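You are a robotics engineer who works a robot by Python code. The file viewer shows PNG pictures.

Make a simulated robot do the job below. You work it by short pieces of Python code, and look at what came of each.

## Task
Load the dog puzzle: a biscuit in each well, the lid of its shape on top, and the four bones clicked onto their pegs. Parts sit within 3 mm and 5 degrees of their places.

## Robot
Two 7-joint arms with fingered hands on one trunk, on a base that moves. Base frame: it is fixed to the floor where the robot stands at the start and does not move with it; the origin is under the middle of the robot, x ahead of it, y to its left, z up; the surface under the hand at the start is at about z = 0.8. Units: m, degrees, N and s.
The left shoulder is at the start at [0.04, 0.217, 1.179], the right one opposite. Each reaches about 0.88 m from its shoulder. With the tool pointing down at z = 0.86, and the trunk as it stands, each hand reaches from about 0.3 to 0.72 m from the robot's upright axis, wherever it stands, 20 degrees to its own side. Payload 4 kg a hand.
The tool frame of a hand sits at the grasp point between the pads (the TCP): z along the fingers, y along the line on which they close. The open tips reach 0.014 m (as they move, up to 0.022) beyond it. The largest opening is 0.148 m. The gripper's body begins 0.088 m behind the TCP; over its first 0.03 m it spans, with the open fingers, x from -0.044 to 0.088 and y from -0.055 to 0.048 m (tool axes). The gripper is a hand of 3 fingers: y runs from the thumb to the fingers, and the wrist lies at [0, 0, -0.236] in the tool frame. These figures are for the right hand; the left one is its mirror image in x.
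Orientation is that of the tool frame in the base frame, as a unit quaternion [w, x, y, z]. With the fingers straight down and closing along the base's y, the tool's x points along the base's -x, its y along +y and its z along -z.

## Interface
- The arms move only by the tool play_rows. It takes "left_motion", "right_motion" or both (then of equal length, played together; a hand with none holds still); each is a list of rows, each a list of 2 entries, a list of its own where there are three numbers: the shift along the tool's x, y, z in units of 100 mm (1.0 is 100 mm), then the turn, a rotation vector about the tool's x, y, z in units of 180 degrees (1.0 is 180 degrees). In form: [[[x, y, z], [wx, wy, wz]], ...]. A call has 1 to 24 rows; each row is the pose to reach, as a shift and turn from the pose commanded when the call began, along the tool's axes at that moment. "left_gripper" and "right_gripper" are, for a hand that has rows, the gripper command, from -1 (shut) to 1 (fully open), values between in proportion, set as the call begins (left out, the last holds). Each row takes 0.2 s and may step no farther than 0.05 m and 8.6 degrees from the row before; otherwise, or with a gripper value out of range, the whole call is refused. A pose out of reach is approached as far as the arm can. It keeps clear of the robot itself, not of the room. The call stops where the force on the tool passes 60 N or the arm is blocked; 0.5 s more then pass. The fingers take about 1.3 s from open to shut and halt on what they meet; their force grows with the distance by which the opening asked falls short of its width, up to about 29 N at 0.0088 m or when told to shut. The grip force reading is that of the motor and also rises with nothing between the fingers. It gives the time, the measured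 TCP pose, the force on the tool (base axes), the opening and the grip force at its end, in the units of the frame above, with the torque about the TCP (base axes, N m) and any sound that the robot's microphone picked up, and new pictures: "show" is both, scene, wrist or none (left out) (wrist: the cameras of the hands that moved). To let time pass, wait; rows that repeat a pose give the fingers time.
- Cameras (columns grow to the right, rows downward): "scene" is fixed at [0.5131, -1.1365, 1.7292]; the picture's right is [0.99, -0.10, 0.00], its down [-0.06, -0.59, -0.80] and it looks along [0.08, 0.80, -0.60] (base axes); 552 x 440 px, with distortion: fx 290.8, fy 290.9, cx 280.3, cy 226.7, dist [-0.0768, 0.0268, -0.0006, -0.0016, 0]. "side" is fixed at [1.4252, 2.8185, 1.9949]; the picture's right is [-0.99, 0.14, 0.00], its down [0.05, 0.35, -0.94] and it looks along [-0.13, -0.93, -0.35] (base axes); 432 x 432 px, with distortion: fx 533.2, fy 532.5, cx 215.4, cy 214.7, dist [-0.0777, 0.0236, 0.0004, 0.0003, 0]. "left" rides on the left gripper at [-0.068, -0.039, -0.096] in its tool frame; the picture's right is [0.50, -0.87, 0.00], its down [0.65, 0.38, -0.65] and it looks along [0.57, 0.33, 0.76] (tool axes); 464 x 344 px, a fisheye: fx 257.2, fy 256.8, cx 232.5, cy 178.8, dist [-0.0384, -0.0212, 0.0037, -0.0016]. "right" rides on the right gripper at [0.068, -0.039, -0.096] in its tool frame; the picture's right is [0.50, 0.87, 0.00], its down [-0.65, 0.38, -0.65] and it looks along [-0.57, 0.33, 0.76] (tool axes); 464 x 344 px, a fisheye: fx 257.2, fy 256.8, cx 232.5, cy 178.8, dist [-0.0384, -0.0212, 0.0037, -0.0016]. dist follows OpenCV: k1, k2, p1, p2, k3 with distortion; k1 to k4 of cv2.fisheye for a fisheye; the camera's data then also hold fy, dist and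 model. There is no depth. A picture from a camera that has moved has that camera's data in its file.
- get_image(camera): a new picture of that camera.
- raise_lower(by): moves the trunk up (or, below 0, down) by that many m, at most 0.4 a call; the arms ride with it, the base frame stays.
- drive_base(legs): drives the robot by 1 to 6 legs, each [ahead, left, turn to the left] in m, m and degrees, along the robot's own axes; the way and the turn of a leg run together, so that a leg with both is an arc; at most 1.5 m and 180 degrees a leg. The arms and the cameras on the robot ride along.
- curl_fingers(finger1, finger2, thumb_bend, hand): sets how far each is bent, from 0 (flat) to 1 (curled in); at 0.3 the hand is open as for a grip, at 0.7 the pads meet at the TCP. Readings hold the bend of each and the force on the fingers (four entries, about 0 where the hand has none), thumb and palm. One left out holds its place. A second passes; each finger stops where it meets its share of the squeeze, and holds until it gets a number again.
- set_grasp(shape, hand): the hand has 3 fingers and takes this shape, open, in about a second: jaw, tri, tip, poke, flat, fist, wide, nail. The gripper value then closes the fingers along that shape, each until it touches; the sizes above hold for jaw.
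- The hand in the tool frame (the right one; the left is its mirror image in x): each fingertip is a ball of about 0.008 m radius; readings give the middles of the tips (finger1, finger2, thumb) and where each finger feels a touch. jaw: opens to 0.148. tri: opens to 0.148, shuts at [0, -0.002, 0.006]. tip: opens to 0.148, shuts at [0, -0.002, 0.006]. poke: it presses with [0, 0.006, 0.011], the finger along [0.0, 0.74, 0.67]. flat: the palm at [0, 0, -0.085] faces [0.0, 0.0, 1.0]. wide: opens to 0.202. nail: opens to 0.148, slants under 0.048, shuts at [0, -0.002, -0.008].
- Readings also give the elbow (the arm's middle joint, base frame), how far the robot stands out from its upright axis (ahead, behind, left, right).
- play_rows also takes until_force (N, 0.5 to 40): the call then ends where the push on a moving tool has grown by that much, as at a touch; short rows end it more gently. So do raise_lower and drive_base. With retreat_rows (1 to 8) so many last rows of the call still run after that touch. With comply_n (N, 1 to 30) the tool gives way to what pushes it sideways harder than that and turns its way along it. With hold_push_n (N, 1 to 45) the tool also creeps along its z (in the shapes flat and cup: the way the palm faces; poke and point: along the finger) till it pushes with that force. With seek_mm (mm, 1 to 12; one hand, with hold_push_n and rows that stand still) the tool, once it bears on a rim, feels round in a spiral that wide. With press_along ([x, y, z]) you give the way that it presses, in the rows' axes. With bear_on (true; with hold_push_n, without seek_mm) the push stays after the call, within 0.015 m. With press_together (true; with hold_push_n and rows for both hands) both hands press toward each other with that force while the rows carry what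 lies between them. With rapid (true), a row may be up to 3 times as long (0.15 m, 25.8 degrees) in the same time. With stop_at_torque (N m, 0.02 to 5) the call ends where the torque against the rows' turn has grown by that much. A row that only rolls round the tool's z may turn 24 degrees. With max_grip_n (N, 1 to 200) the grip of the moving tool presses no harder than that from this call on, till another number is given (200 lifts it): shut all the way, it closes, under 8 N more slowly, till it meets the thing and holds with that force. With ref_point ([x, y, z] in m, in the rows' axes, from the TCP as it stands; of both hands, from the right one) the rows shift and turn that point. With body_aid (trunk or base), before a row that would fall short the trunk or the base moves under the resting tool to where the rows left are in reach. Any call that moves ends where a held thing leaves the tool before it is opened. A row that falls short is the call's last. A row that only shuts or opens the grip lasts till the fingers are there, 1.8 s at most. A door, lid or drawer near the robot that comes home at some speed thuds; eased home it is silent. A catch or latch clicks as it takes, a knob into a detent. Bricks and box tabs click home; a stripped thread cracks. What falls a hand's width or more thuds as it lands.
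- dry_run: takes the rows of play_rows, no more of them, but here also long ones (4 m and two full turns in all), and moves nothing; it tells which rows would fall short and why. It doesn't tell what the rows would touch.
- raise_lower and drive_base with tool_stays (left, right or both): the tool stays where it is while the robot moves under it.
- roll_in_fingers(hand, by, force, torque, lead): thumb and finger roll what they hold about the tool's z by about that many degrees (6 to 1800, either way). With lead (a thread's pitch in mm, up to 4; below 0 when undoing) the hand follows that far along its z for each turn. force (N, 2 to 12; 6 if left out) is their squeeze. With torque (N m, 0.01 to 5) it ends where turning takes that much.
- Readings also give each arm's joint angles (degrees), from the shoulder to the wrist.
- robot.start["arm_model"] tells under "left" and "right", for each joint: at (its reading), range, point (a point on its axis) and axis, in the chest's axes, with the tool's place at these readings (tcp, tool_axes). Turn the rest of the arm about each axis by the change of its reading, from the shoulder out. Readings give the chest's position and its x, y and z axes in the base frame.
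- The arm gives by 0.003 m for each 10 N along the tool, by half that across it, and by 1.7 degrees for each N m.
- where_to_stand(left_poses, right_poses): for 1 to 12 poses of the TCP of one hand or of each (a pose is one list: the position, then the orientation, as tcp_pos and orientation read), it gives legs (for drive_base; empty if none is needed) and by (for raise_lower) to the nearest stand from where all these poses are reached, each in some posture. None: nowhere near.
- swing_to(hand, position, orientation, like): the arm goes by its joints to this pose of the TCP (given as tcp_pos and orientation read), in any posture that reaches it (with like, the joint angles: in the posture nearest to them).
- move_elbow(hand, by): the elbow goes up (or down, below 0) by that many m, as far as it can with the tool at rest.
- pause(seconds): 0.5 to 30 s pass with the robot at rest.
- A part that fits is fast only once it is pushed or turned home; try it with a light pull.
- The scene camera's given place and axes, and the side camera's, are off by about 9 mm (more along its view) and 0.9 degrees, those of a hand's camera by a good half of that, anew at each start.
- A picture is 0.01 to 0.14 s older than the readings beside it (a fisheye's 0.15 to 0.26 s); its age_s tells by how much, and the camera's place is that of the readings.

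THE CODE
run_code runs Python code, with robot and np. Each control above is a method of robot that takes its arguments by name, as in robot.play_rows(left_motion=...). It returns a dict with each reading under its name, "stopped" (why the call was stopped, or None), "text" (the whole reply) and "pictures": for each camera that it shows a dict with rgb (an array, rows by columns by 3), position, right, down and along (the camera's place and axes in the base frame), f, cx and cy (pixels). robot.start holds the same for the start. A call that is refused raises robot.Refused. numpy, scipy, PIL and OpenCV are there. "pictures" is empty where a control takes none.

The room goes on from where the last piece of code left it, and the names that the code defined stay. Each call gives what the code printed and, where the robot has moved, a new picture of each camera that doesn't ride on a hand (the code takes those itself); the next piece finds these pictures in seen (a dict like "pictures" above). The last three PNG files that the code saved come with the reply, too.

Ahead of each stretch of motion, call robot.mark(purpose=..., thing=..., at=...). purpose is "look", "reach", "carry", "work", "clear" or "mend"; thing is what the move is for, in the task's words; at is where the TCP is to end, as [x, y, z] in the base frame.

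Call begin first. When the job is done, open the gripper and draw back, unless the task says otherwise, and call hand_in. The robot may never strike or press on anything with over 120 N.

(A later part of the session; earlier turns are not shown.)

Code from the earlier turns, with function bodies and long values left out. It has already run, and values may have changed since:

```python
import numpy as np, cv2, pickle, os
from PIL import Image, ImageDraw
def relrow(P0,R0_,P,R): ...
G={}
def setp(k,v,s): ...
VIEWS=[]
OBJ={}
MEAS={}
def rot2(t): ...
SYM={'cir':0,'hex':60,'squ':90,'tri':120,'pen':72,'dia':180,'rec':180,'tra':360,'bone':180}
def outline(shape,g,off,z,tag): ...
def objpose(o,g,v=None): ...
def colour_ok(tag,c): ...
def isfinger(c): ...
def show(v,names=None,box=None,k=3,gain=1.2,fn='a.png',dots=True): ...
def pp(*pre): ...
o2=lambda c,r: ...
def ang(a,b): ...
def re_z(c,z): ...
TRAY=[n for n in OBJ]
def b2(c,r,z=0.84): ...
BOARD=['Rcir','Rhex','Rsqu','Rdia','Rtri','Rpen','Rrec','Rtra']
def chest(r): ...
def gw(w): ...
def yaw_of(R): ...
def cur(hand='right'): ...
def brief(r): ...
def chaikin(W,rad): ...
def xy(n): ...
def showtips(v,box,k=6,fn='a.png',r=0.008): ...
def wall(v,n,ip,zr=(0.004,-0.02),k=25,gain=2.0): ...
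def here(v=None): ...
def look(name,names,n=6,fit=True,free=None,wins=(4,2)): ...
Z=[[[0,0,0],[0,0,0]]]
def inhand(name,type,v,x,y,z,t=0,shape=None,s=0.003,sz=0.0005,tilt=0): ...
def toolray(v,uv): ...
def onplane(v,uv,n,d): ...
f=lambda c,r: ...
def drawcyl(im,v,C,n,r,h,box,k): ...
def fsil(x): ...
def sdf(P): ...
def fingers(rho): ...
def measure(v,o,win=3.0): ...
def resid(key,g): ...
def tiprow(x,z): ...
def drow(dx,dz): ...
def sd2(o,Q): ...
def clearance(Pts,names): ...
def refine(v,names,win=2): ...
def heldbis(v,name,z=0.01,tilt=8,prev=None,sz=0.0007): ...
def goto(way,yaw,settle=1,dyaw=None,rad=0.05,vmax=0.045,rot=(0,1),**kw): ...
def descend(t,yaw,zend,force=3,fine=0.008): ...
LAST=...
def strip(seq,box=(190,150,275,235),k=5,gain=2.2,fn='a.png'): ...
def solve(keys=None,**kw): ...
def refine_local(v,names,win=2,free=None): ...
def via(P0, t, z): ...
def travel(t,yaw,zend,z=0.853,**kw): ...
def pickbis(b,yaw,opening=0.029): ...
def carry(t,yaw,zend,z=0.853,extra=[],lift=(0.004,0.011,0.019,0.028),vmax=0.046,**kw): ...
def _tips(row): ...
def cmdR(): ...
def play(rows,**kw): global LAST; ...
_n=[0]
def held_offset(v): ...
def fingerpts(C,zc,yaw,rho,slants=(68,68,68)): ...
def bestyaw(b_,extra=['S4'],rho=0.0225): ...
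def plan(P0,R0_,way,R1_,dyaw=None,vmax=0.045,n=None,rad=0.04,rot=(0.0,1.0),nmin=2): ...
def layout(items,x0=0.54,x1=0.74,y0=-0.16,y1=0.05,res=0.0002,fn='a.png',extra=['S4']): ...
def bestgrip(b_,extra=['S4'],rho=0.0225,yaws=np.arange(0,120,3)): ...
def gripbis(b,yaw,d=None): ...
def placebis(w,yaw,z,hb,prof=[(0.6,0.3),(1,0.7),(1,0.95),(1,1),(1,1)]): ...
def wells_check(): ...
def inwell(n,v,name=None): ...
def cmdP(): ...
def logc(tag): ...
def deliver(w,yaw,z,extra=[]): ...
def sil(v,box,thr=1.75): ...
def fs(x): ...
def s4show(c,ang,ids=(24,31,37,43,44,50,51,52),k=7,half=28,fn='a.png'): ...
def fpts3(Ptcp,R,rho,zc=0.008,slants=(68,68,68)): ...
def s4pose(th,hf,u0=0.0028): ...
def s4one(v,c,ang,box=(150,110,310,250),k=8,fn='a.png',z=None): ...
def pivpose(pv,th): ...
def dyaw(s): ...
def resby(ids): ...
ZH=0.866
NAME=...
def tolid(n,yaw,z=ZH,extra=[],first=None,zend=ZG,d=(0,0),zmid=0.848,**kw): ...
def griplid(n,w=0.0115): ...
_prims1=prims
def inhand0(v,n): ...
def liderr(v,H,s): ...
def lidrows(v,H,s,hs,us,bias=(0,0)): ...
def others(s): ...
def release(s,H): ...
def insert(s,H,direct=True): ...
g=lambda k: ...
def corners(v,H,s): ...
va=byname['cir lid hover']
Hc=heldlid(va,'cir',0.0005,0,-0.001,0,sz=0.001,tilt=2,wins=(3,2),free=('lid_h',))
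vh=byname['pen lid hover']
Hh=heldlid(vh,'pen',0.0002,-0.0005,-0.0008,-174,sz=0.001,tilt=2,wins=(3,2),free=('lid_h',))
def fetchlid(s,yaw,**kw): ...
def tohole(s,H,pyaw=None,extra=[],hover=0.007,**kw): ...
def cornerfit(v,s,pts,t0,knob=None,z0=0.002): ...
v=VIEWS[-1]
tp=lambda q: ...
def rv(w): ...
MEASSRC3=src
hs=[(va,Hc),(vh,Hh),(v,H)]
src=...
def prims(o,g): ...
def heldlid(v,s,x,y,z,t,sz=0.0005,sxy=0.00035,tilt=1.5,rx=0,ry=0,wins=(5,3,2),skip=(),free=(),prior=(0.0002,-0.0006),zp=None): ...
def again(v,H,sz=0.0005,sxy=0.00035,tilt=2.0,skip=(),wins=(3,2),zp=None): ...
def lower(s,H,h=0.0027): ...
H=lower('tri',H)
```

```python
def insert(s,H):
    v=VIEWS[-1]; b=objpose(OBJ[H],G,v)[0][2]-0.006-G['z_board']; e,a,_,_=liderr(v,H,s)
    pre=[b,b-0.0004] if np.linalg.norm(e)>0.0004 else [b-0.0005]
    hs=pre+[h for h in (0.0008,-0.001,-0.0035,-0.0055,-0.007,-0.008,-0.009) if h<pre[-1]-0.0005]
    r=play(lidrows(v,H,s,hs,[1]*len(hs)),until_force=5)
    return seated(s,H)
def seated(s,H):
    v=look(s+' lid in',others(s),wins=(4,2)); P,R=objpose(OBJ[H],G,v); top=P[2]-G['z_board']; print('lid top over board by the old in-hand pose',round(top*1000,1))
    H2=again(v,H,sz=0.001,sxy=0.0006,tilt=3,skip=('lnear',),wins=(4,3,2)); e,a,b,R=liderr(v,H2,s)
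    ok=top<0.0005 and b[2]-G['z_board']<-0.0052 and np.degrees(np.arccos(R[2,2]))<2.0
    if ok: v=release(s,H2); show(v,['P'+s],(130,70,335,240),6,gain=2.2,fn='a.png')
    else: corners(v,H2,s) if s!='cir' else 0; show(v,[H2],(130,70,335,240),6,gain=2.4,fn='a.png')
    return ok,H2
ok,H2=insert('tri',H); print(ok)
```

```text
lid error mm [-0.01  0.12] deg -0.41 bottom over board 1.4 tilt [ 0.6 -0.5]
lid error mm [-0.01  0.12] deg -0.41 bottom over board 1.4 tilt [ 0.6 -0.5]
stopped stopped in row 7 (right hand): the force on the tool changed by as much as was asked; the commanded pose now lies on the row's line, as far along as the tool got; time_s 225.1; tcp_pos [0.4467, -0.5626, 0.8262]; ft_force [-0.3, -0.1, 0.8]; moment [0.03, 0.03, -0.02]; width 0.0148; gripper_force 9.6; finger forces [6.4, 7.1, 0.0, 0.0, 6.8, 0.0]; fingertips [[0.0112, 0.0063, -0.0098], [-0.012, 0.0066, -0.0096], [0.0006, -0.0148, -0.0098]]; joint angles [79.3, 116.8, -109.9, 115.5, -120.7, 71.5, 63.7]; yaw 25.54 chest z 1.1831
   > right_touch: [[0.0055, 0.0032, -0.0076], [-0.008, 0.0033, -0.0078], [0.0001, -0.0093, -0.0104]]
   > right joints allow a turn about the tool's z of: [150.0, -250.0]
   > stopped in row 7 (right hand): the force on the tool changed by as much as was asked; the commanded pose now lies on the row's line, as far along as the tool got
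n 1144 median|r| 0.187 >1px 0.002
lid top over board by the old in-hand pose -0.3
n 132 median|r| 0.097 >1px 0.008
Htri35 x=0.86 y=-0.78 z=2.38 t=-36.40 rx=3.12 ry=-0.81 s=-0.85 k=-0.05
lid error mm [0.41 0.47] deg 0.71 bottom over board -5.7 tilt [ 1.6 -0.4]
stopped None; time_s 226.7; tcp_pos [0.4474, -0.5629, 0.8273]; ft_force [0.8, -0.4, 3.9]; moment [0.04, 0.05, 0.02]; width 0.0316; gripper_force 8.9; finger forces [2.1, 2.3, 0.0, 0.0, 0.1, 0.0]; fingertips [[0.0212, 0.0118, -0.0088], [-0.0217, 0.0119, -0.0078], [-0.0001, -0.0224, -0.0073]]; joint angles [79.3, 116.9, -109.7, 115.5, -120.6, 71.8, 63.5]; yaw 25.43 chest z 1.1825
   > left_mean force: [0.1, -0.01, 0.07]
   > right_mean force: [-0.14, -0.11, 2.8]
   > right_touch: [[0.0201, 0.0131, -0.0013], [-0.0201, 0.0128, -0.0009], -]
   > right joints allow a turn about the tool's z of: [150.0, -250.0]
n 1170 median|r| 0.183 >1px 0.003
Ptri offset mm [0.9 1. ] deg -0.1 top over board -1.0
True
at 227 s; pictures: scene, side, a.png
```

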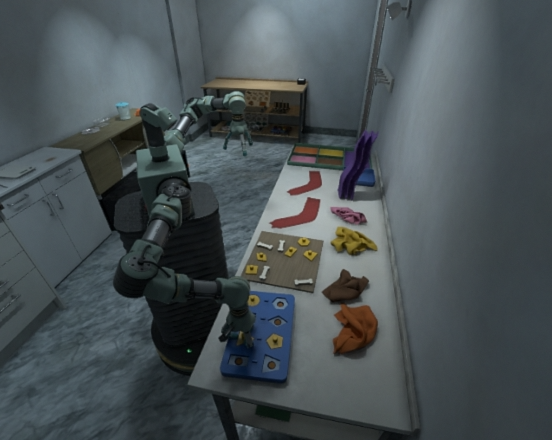

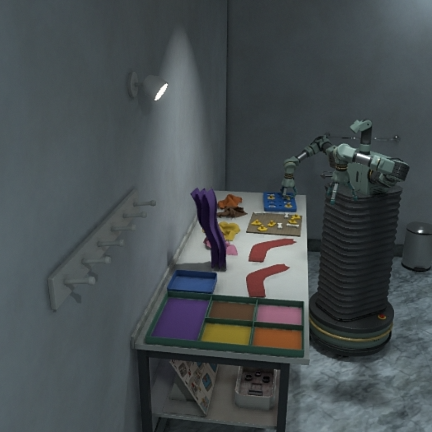

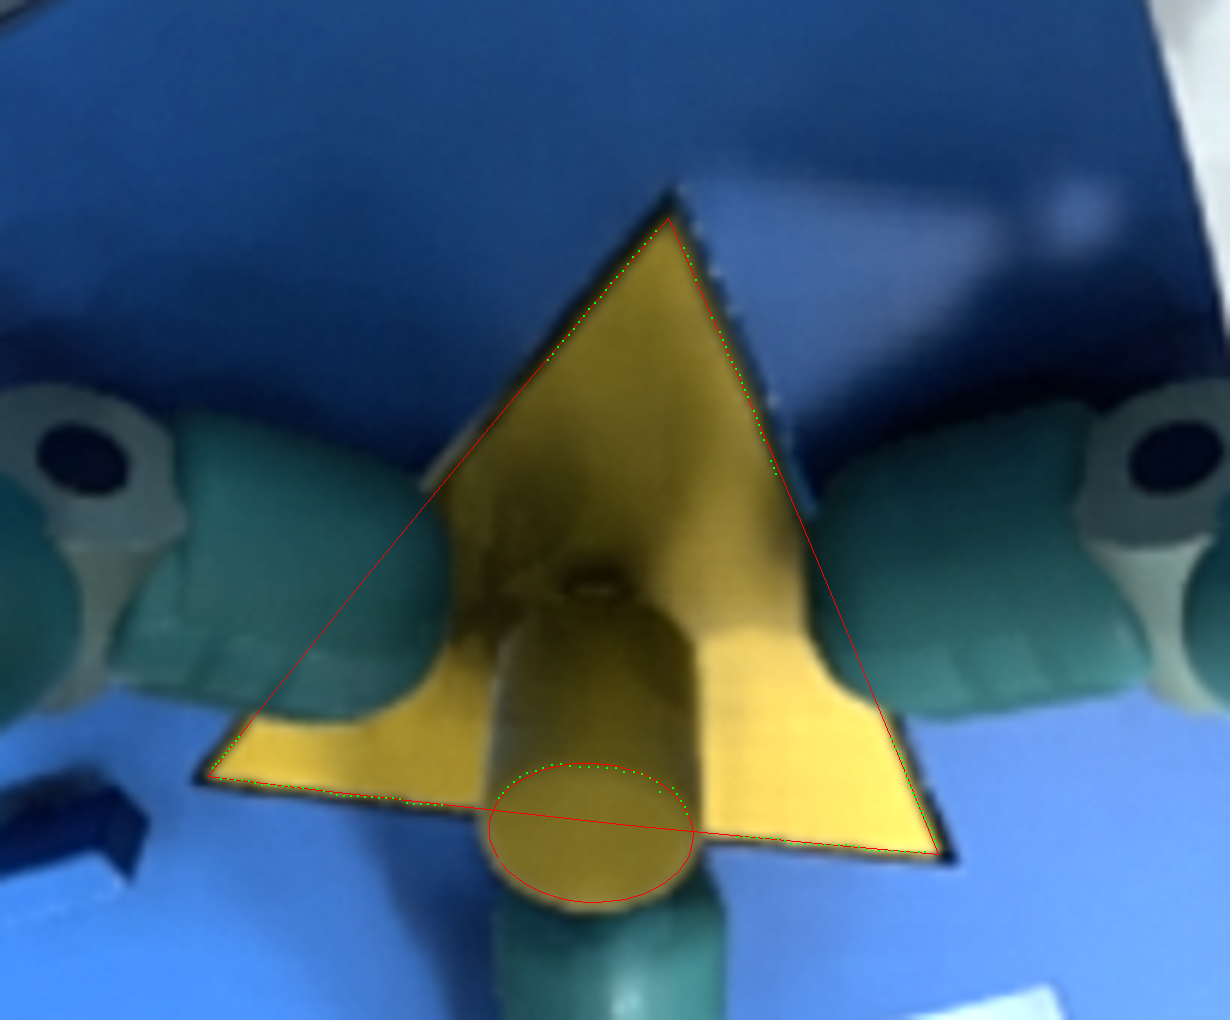

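```python
def refitP():
    for n in [b for b in BOARD if b[0]=='P']: setp(n+'.z',G['z_board']-0.0002,0.0001)
    solve([k for k in MEAS if k[1][0]=='P'],free=lambda u:u[0]=='P' and '.' in u,verbose=False)
    print({n:(((xy(n)-xy('R'+n[1:]))*1000).round(1).tolist(),round(np.degrees(G[n+'.t']-G['R'+n[1:]+'.t']),1),round((G[n+'.z']-G['z_board'])*1000,1)) for n in BOARD if n[0]=='P'})
refitP()
ZG=0.8207
def griplid(n,w=0.012):
    P0,Rr=here(); y=yaw_of(Rr); T=np.r_[xy(n)-rot2(np.radians(y))@np.array([0.0002,-0.0006]),ZG]
    e=T-P0; print('correction mm',(e*1000).round(1))
    rows=[relrow(P0,Rr,T,Rr)]*4 if (np.linalg.norm(e[:2])>0.0013 or abs(e[2])>0.0016) else Z
    r=play(rows,right_gripper=gw(w)); TRAY.remove(n)
    v=look(n+' grip',TRAY,wins=(4,2)); print(here()[0]); return v
def fetchlid(s,yaw,**kw):
    n='L'+s; r=tolid(n,yaw,zend=ZG,**kw)
    if r['stopped']: return None
    v=look(n+' at',TRAY,wins=(6,4,2)); refine_local(v,TRAY); print(here()[0],xy(n),np.degrees(G[n+'.t']).round(1))
    if np.linalg.norm(here()[0][:2]-xy(n))>0.004: print('far off'); return None
    v=griplid(n); q,t0=inhand0(v,n)
    if min(np.array(LAST['right_finger forces'])[[0,1,4]])<2: print('weak grip'); return None
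    H=heldlid(v,s,0.0002,-0.0006,q[2]+0.002,t0,sz=0.0005,tilt=1.5,wins=(6,4,2),skip=('lnear',))
    show(v,[H],(130,70,335,240),6,gain=2.2,fn='b.png'); return H
H=fetchlid('dia',97); print(H)
```

```text
{'Pcir': ([-0.0, 0.4], np.float64(-0.0), np.float64(-0.5)), 'Ppen': ([0.8, 0.2], np.float64(0.0), np.float64(-0.1)), 'Ptri': ([0.7, 0.7], np.float64(-0.1), np.float64(-0.4))}
ends [[1.0, -13.0, 866.0], [0.0, -0.0, 854.0], [-0.0, 0.0, 848.0], [-0.0, 0.0, 840.0], [-0.0, 0.0, 830.0], [-0.0, 0.0, 823.0], [-0.0, 0.0, 821.0], [-0.0, 0.0, 821.0]] starts [[0.0, 0.0, 832.0], [0.0, 0.0, 841.0], [0.0, 0.0, 847.0], [2.0, 7.0, 863.0], [13.0, 36.0, 866.0], [26.0, 76.0, 866.0]] 21
stopped None; time_s 231.2; tcp_pos [0.5221, -0.148, 0.8187]; ft_force [-0.8, 0.0, 0.7]; moment [-0.01, -0.03, -0.01]; width 0.0278; gripper_force 0.0; finger forces [0.0, 0.0, 0.0, 0.0, 0.0, 0.0]; fingertips [[0.0193, 0.0111, -0.0083], [-0.0185, 0.0112, -0.0079], [-0.0001, -0.0224, -0.0073]]; joint angles [73.1, 51.9, -97.6, 131.3, -141.9, 98.2, 62.7]; yaw 96.89 chest z 1.1833
   > right joints allow a turn about the tool's z of: [130.0, -260.0]
n 799 median|r| 0.182 >1px 0.026
[ 0.52266751 -0.14760959  0.82079825] [ 0.52338026 -0.14784103] -51.4
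correction mm [ 0.1 -0.5 -0.1]
stopped None; time_s 232.6; tcp_pos [0.5221, -0.1481, 0.8188]; ft_force [0.1, -0.5, -0.6]; moment [0.0, 0.02, -0.01]; width 0.0143; gripper_force 7.7; finger forces [6.9, 6.2, 0.1, 0.0, 6.5, 0.0]; fingertips [[0.0101, 0.0066, -0.0091], [-0.012, 0.0065, -0.0097], [0.0002, -0.0136, -0.0089]]; joint angles [73.1, 51.9, -97.6, 131.3, -141.9, 98.1, 62.7]; yaw 96.89 chest z 1.1833
   > left_mean force: [-0.08, 0.01, -0.11]
   > right_mean force: [-0.1, 0.02, -0.05]
   > right_touch: [[0.0056, 0.004, -0.0093], [-0.0084, 0.003, -0.0088], [-0.0004, -0.0097, -0.0092]]
   > right joints allow a turn about the tool's z of: [130.0, -260.0]
n 747 median|r| 0.147 >1px 0.008
[ 0.52257518 -0.14814829  0.81937971]
n 100 median|r| 0.189 >1px 0.1
Hdia36 x=0.46 y=-1.02 z=0.39 t=-152.92 rx=0.08 ry=2.37 s=1.00 k=-0.18
Hdia36
at 233 s; pictures: scene, side, b.png
```

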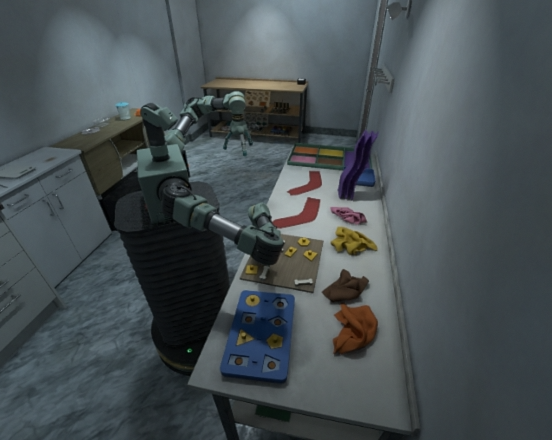

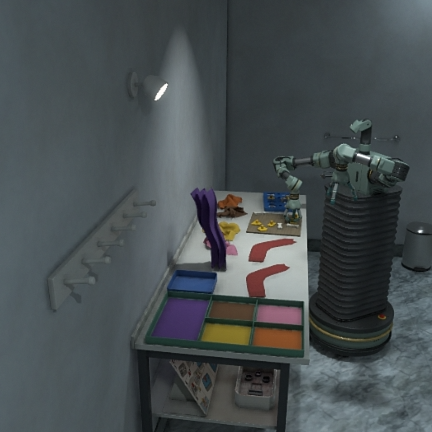

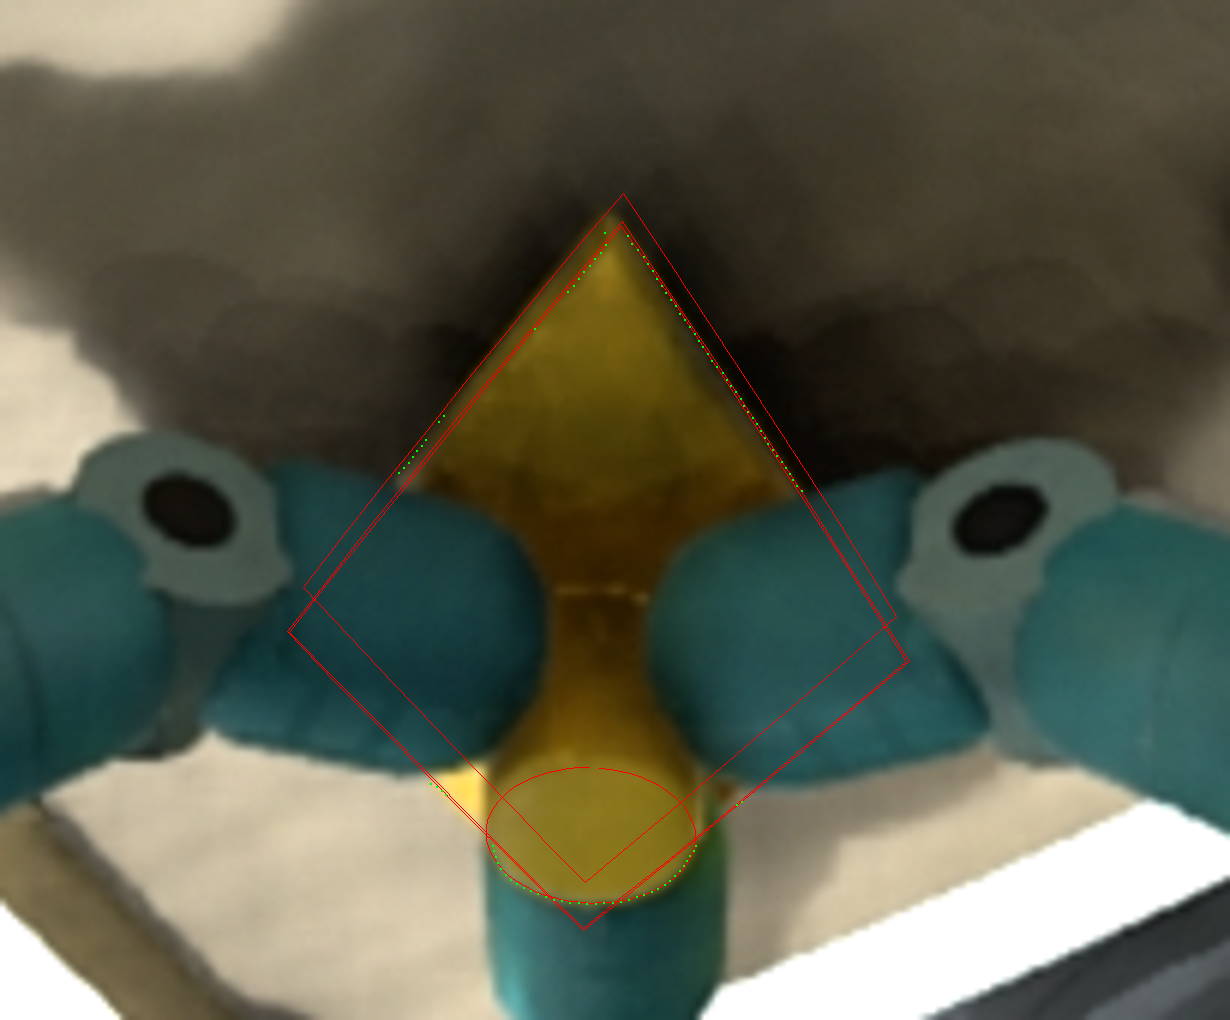

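```python
def seth(H,x,y,z,t):
    for k,val in zip(('x','y','z','t','rx','ry'),(x,y,z,np.radians(t),0,0)): G[H+'.'+k]=val
    OBJ[H]['zp']=z
seth(H,0.0003,-0.0008,0.0001,-150)
def tohole(s,H,pyaw=None,extra=[],hover=0.007,**kw):
    y0=yaw_of(here()[1]); g=lambda k:G[H+'.'+k]
    m=SYM[s]; want=y0+dyaw(s) if pyaw is None else pyaw
    pyaw=want+(np.degrees(G['R'+s+'.t']-g('t'))-want+m/2)%m-m/2
    t=xy('R'+s)-rot2(np.radians(pyaw))@np.array([g('x'),g('y')]); print('place yaw',round(pyaw,1))
    robot.mark(purpose='carry',thing=NAME['L'+s],at=[float(t[0]),float(t[1]),0.828])
    r=carry(t,pyaw,G['z_board']+hover+0.006-g('z'),z=ZH,extra=extra,dyaw=pyaw-y0,**kw)
    if r['stopped']: return None
    v=look(s+' lid hover',others(s),wins=(6,4,2),n=12); logc('hover')
    H=again(v,H,wins=(4,3,2)); liderr(v,H,s)
    show(v,[H,'R'+s],(130,70,335,240),6,gain=2.2,fn='a.png'); return H
H=tohole('dia',H); show(VIEWS[-1],None,None,3,gain=1.3,fn='b.png')
```

```text
place yaw 138.4
stopped None; time_s 236.8; tcp_pos [0.5688, -0.5062, 0.8414]; ft_force [0.5, 0.6, -1.0]; moment [-0.01, 0.03, 0.01]; width 0.0138; gripper_force 5.8; finger forces [3.6, 3.2, 0.0, 0.0, 4.2, 0.0]; fingertips [[0.0115, 0.0056, -0.0094], [-0.012, 0.0065, -0.0097], [-0.0002, -0.0145, -0.0089]]; joint angles [78.5, 97.9, -99.8, 105.5, -117.9, 82.1, -45.6]; yaw 138.16 chest z 1.1798
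   > right_touch: [[0.0062, 0.0028, -0.0091], [-0.0078, 0.0032, -0.0089], [-0.0014, -0.0091, -0.0089]]
   > right joints allow a turn about the tool's z of: [220.0, -120.0]
n 821 median|r| 0.205 >1px 0.028
hover actual - commanded mm [ 0.3 -1.2 -0.1] reading - commanded [ 0.2 -0.8  0.7]
n 154 median|r| 0.278 >1px 0.182
Hdia37 x=0.61 y=-1.24 z=-0.04 t=-151.11 rx=1.63 ry=-0.45 s=-0.36 k=-0.12
lid error mm [ 0.3  -0.31] deg -1.21 bottom over board 6.4 tilt [-1.   1.6]
at 237 s; pictures: scene, side, a.png, b.png
```

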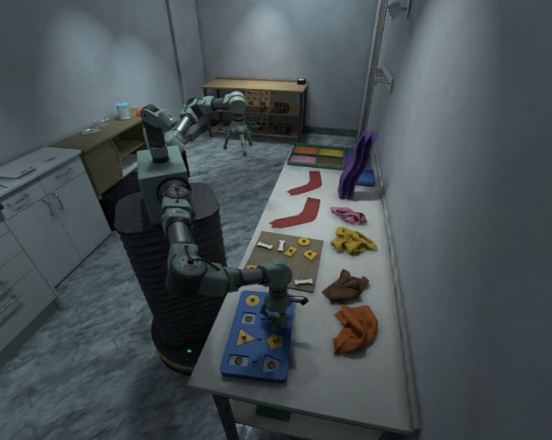

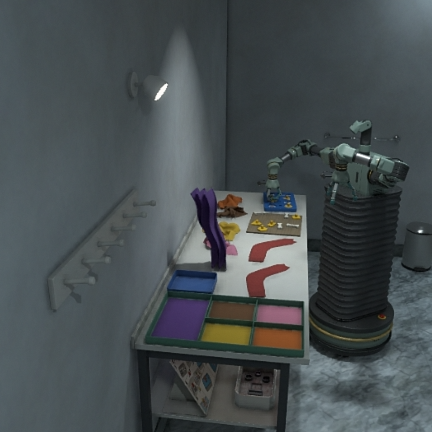

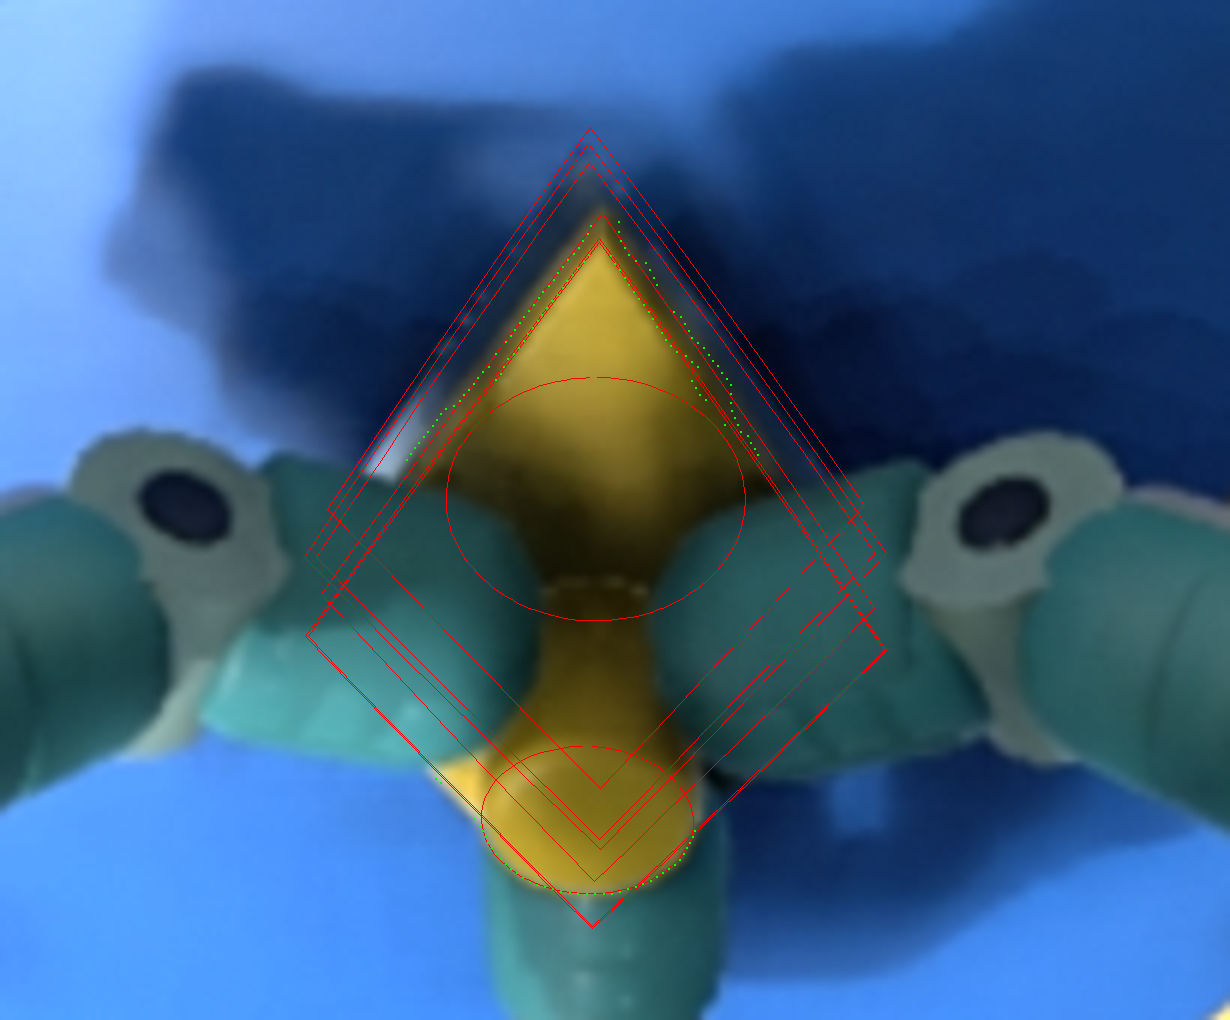

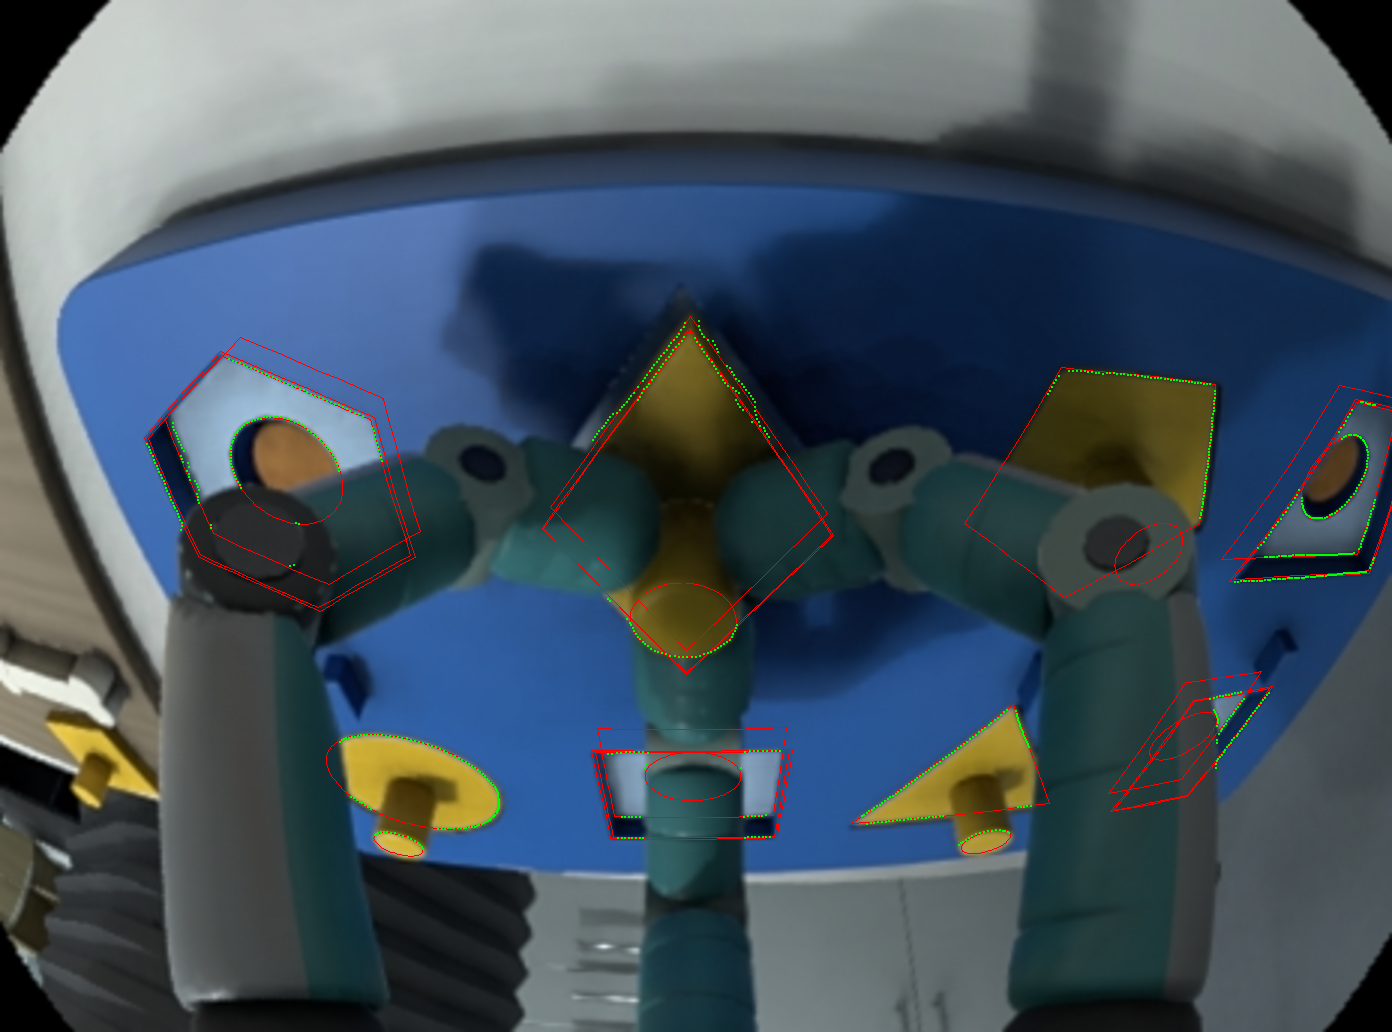

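```python
H=lower('dia',H,h=0.003)
e,a,b,_=liderr(VIEWS[-1],H,'dia')
Image.open('a.png').save('b.png')
if np.linalg.norm(e)<0.0013 and abs(a)<1.5:
    ok,H2=insert('dia',H); print(ok)
```

```text
lid error mm [ 0.3  -0.31] deg -1.21 bottom over board 6.4 tilt [-1.   1.6]
stopped None; time_s 237.7; tcp_pos [0.5688, -0.5059, 0.8372]; ft_force [-0.7, -0.5, -0.3]; moment [-0.03, 0.03, 0.01]; width 0.0138; gripper_force 6.2; finger forces [3.8, 3.4, 0.0, 0.1, 4.1, 0.0]; fingertips [[0.0115, 0.0056, -0.0094], [-0.012, 0.0065, -0.0097], [-0.0002, -0.0145, -0.0089]]; joint angles [78.3, 98.6, -100.6, 106.0, -116.9, 79.0, -46.2]; yaw 139.76 chest z 1.1798
   > right_touch: [[0.0056, 0.0035, -0.0091], [-0.0082, 0.0031, -0.0094], [-0.0007, -0.0088, -0.0087]]
   > right joints allow a turn about the tool's z of: [220.0, -120.0]
n 799 median|r| 0.193 >1px 0.028
n 159 median|r| 0.146 >1px 0.025
Hdia38 x=0.97 y=-1.77 z=0.27 t=-152.01 rx=1.19 ry=-3.29 s=-0.63 k=0.06
lid error mm [0.23 2.03] deg -0.57 bottom over board 4.3 tilt [1.9 2.1]
low actual - commanded mm [0.4 0.  1.1] reading - commanded [ 0.3 -0.6  0.2]
lid error mm [0.23 2.03] deg -0.57 bottom over board 4.3 tilt [1.9 2.1]
at 238 s; pictures: scene, side, a.png, b.png
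```

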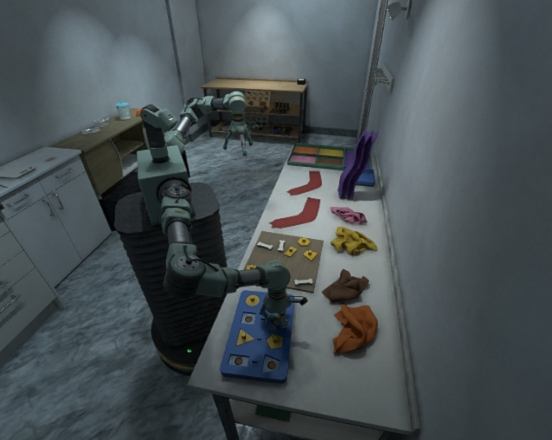

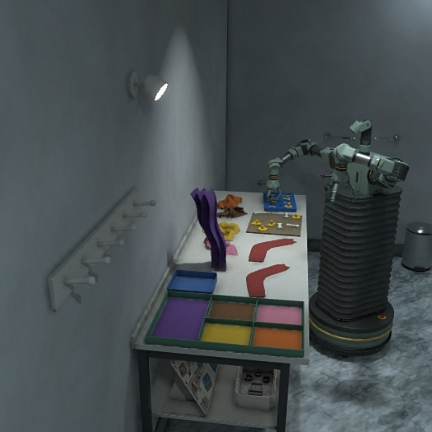

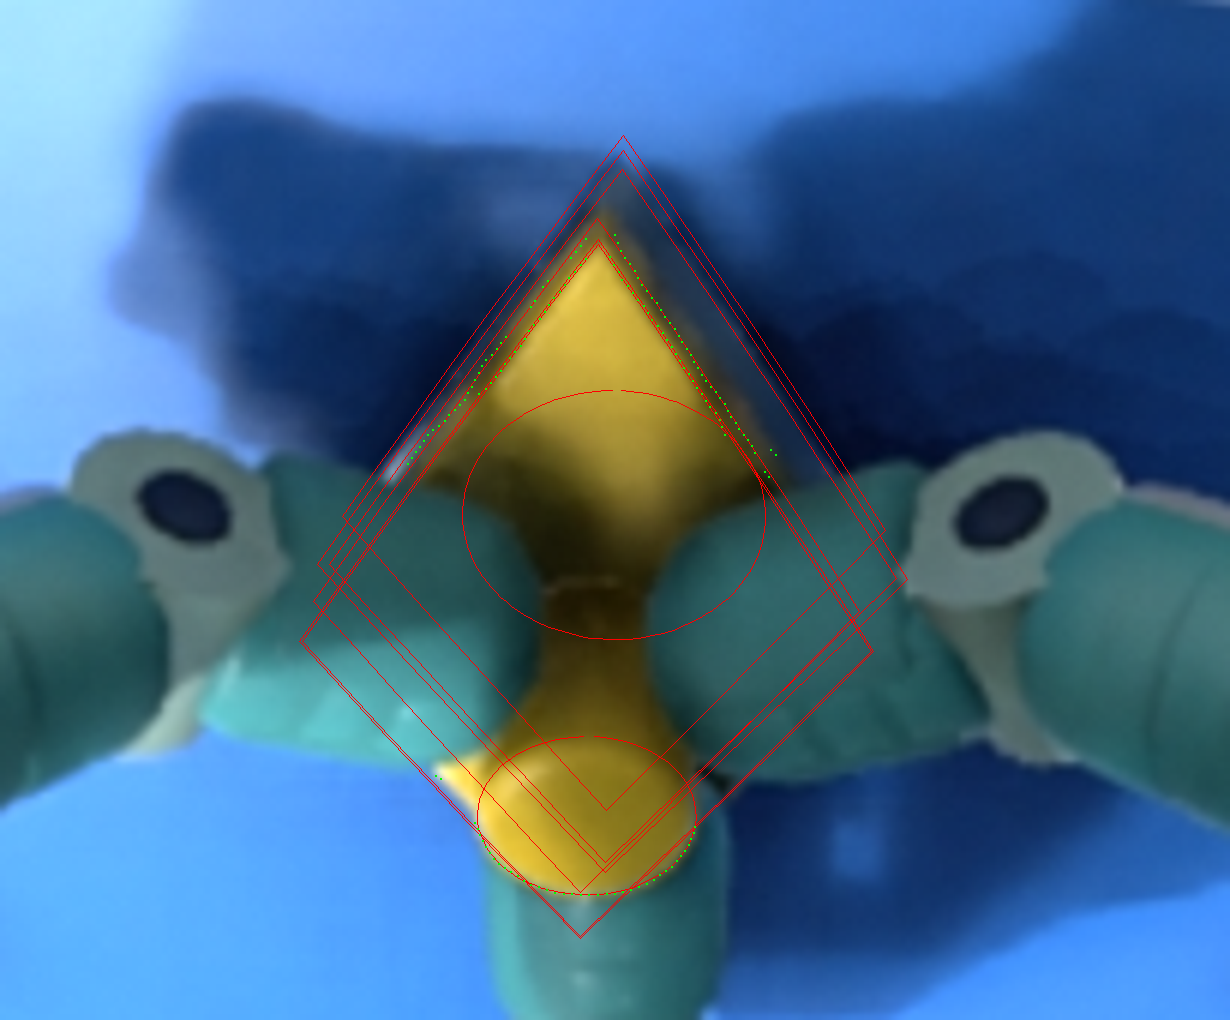

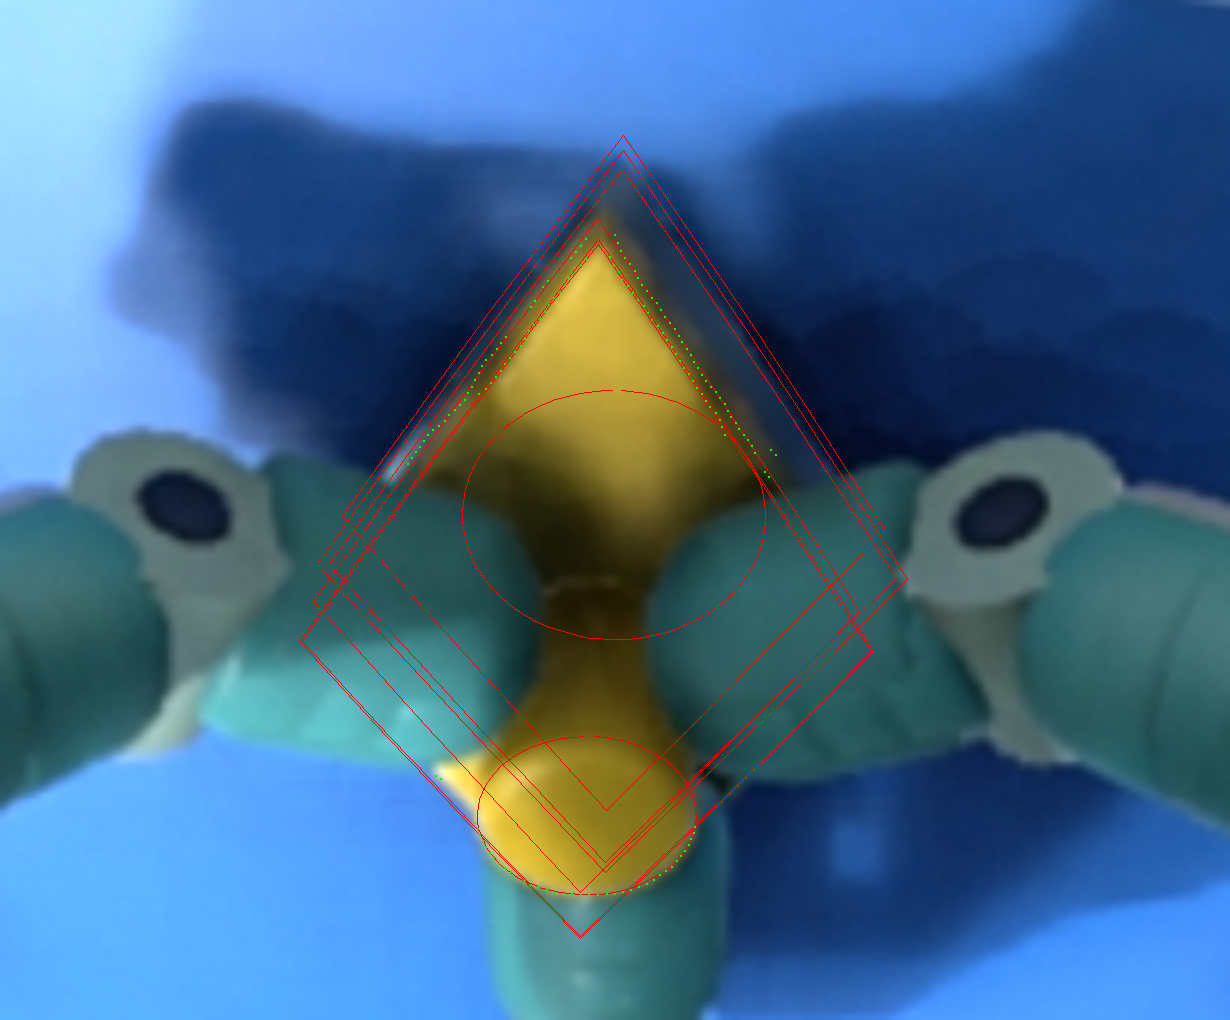

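```python
def joint(views,H0,tilt=0.6,rx=None,ry=None,sxy=0.00025,sz=0.0005):
    g=lambda k:G[H0+'.'+k]; s=OBJ[H0]['shape']
    nm=heldlid(views[0],s,g('x'),g('y'),g('z'),np.degrees(g('t')),sz=sz,sxy=sxy,tilt=tilt,rx=g('rx'),ry=g('ry'),wins=(2,),zp=OBJ[H0]['zp'],prior=(0.0003,-0.0008))
    if rx is not None: setp(nm+'.rx',np.radians(rx),np.radians(tilt)); setp(nm+'.ry',np.radians(ry),np.radians(tilt))
    for win in (2.5,2):
        for vv in views: measure(vv,OBJ[nm],win)
        solve([(vv['id'],nm) for vv in views],free=lambda u:u.startswith(nm+'.'),sig=1.2,verbose=False)
    print(nm,' '.join('%s=%.2f'%(k,G[nm+'.'+k]*(1000 if k in 'xyzsk' else 57.296)) for k in ('x','y','z','t','rx','ry','s','k'))); return nm
H=joint(VIEWS[-2:],'Hdia37',rx=1.2,ry=0); liderr(VIEWS[-1],H,'dia')
show(VIEWS[-1],[H,'Rdia'],(160,90,305,230),9,gain=2.6,fn='a.png',dots=False)
show(VIEWS[-1],[],(160,90,305,230),9,gain=3.2,fn='b.png',dots=False)
```

```text
n 135 median|r| 0.35 >1px 0.074
Hdia39 x=0.57 y=-1.34 z=-0.21 t=-151.51 rx=0.68 ry=0.62 s=-0.28 k=-0.14
Hdia39 x=0.61 y=-1.34 z=-0.05 t=-151.06 rx=1.42 ry=-0.15 s=-0.41 k=-0.07
lid error mm [0.46 1.24] deg 0.31 bottom over board 4.0 tilt [-0.3 -0.1]
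at 238 s; pictures: a.png, b.png
```

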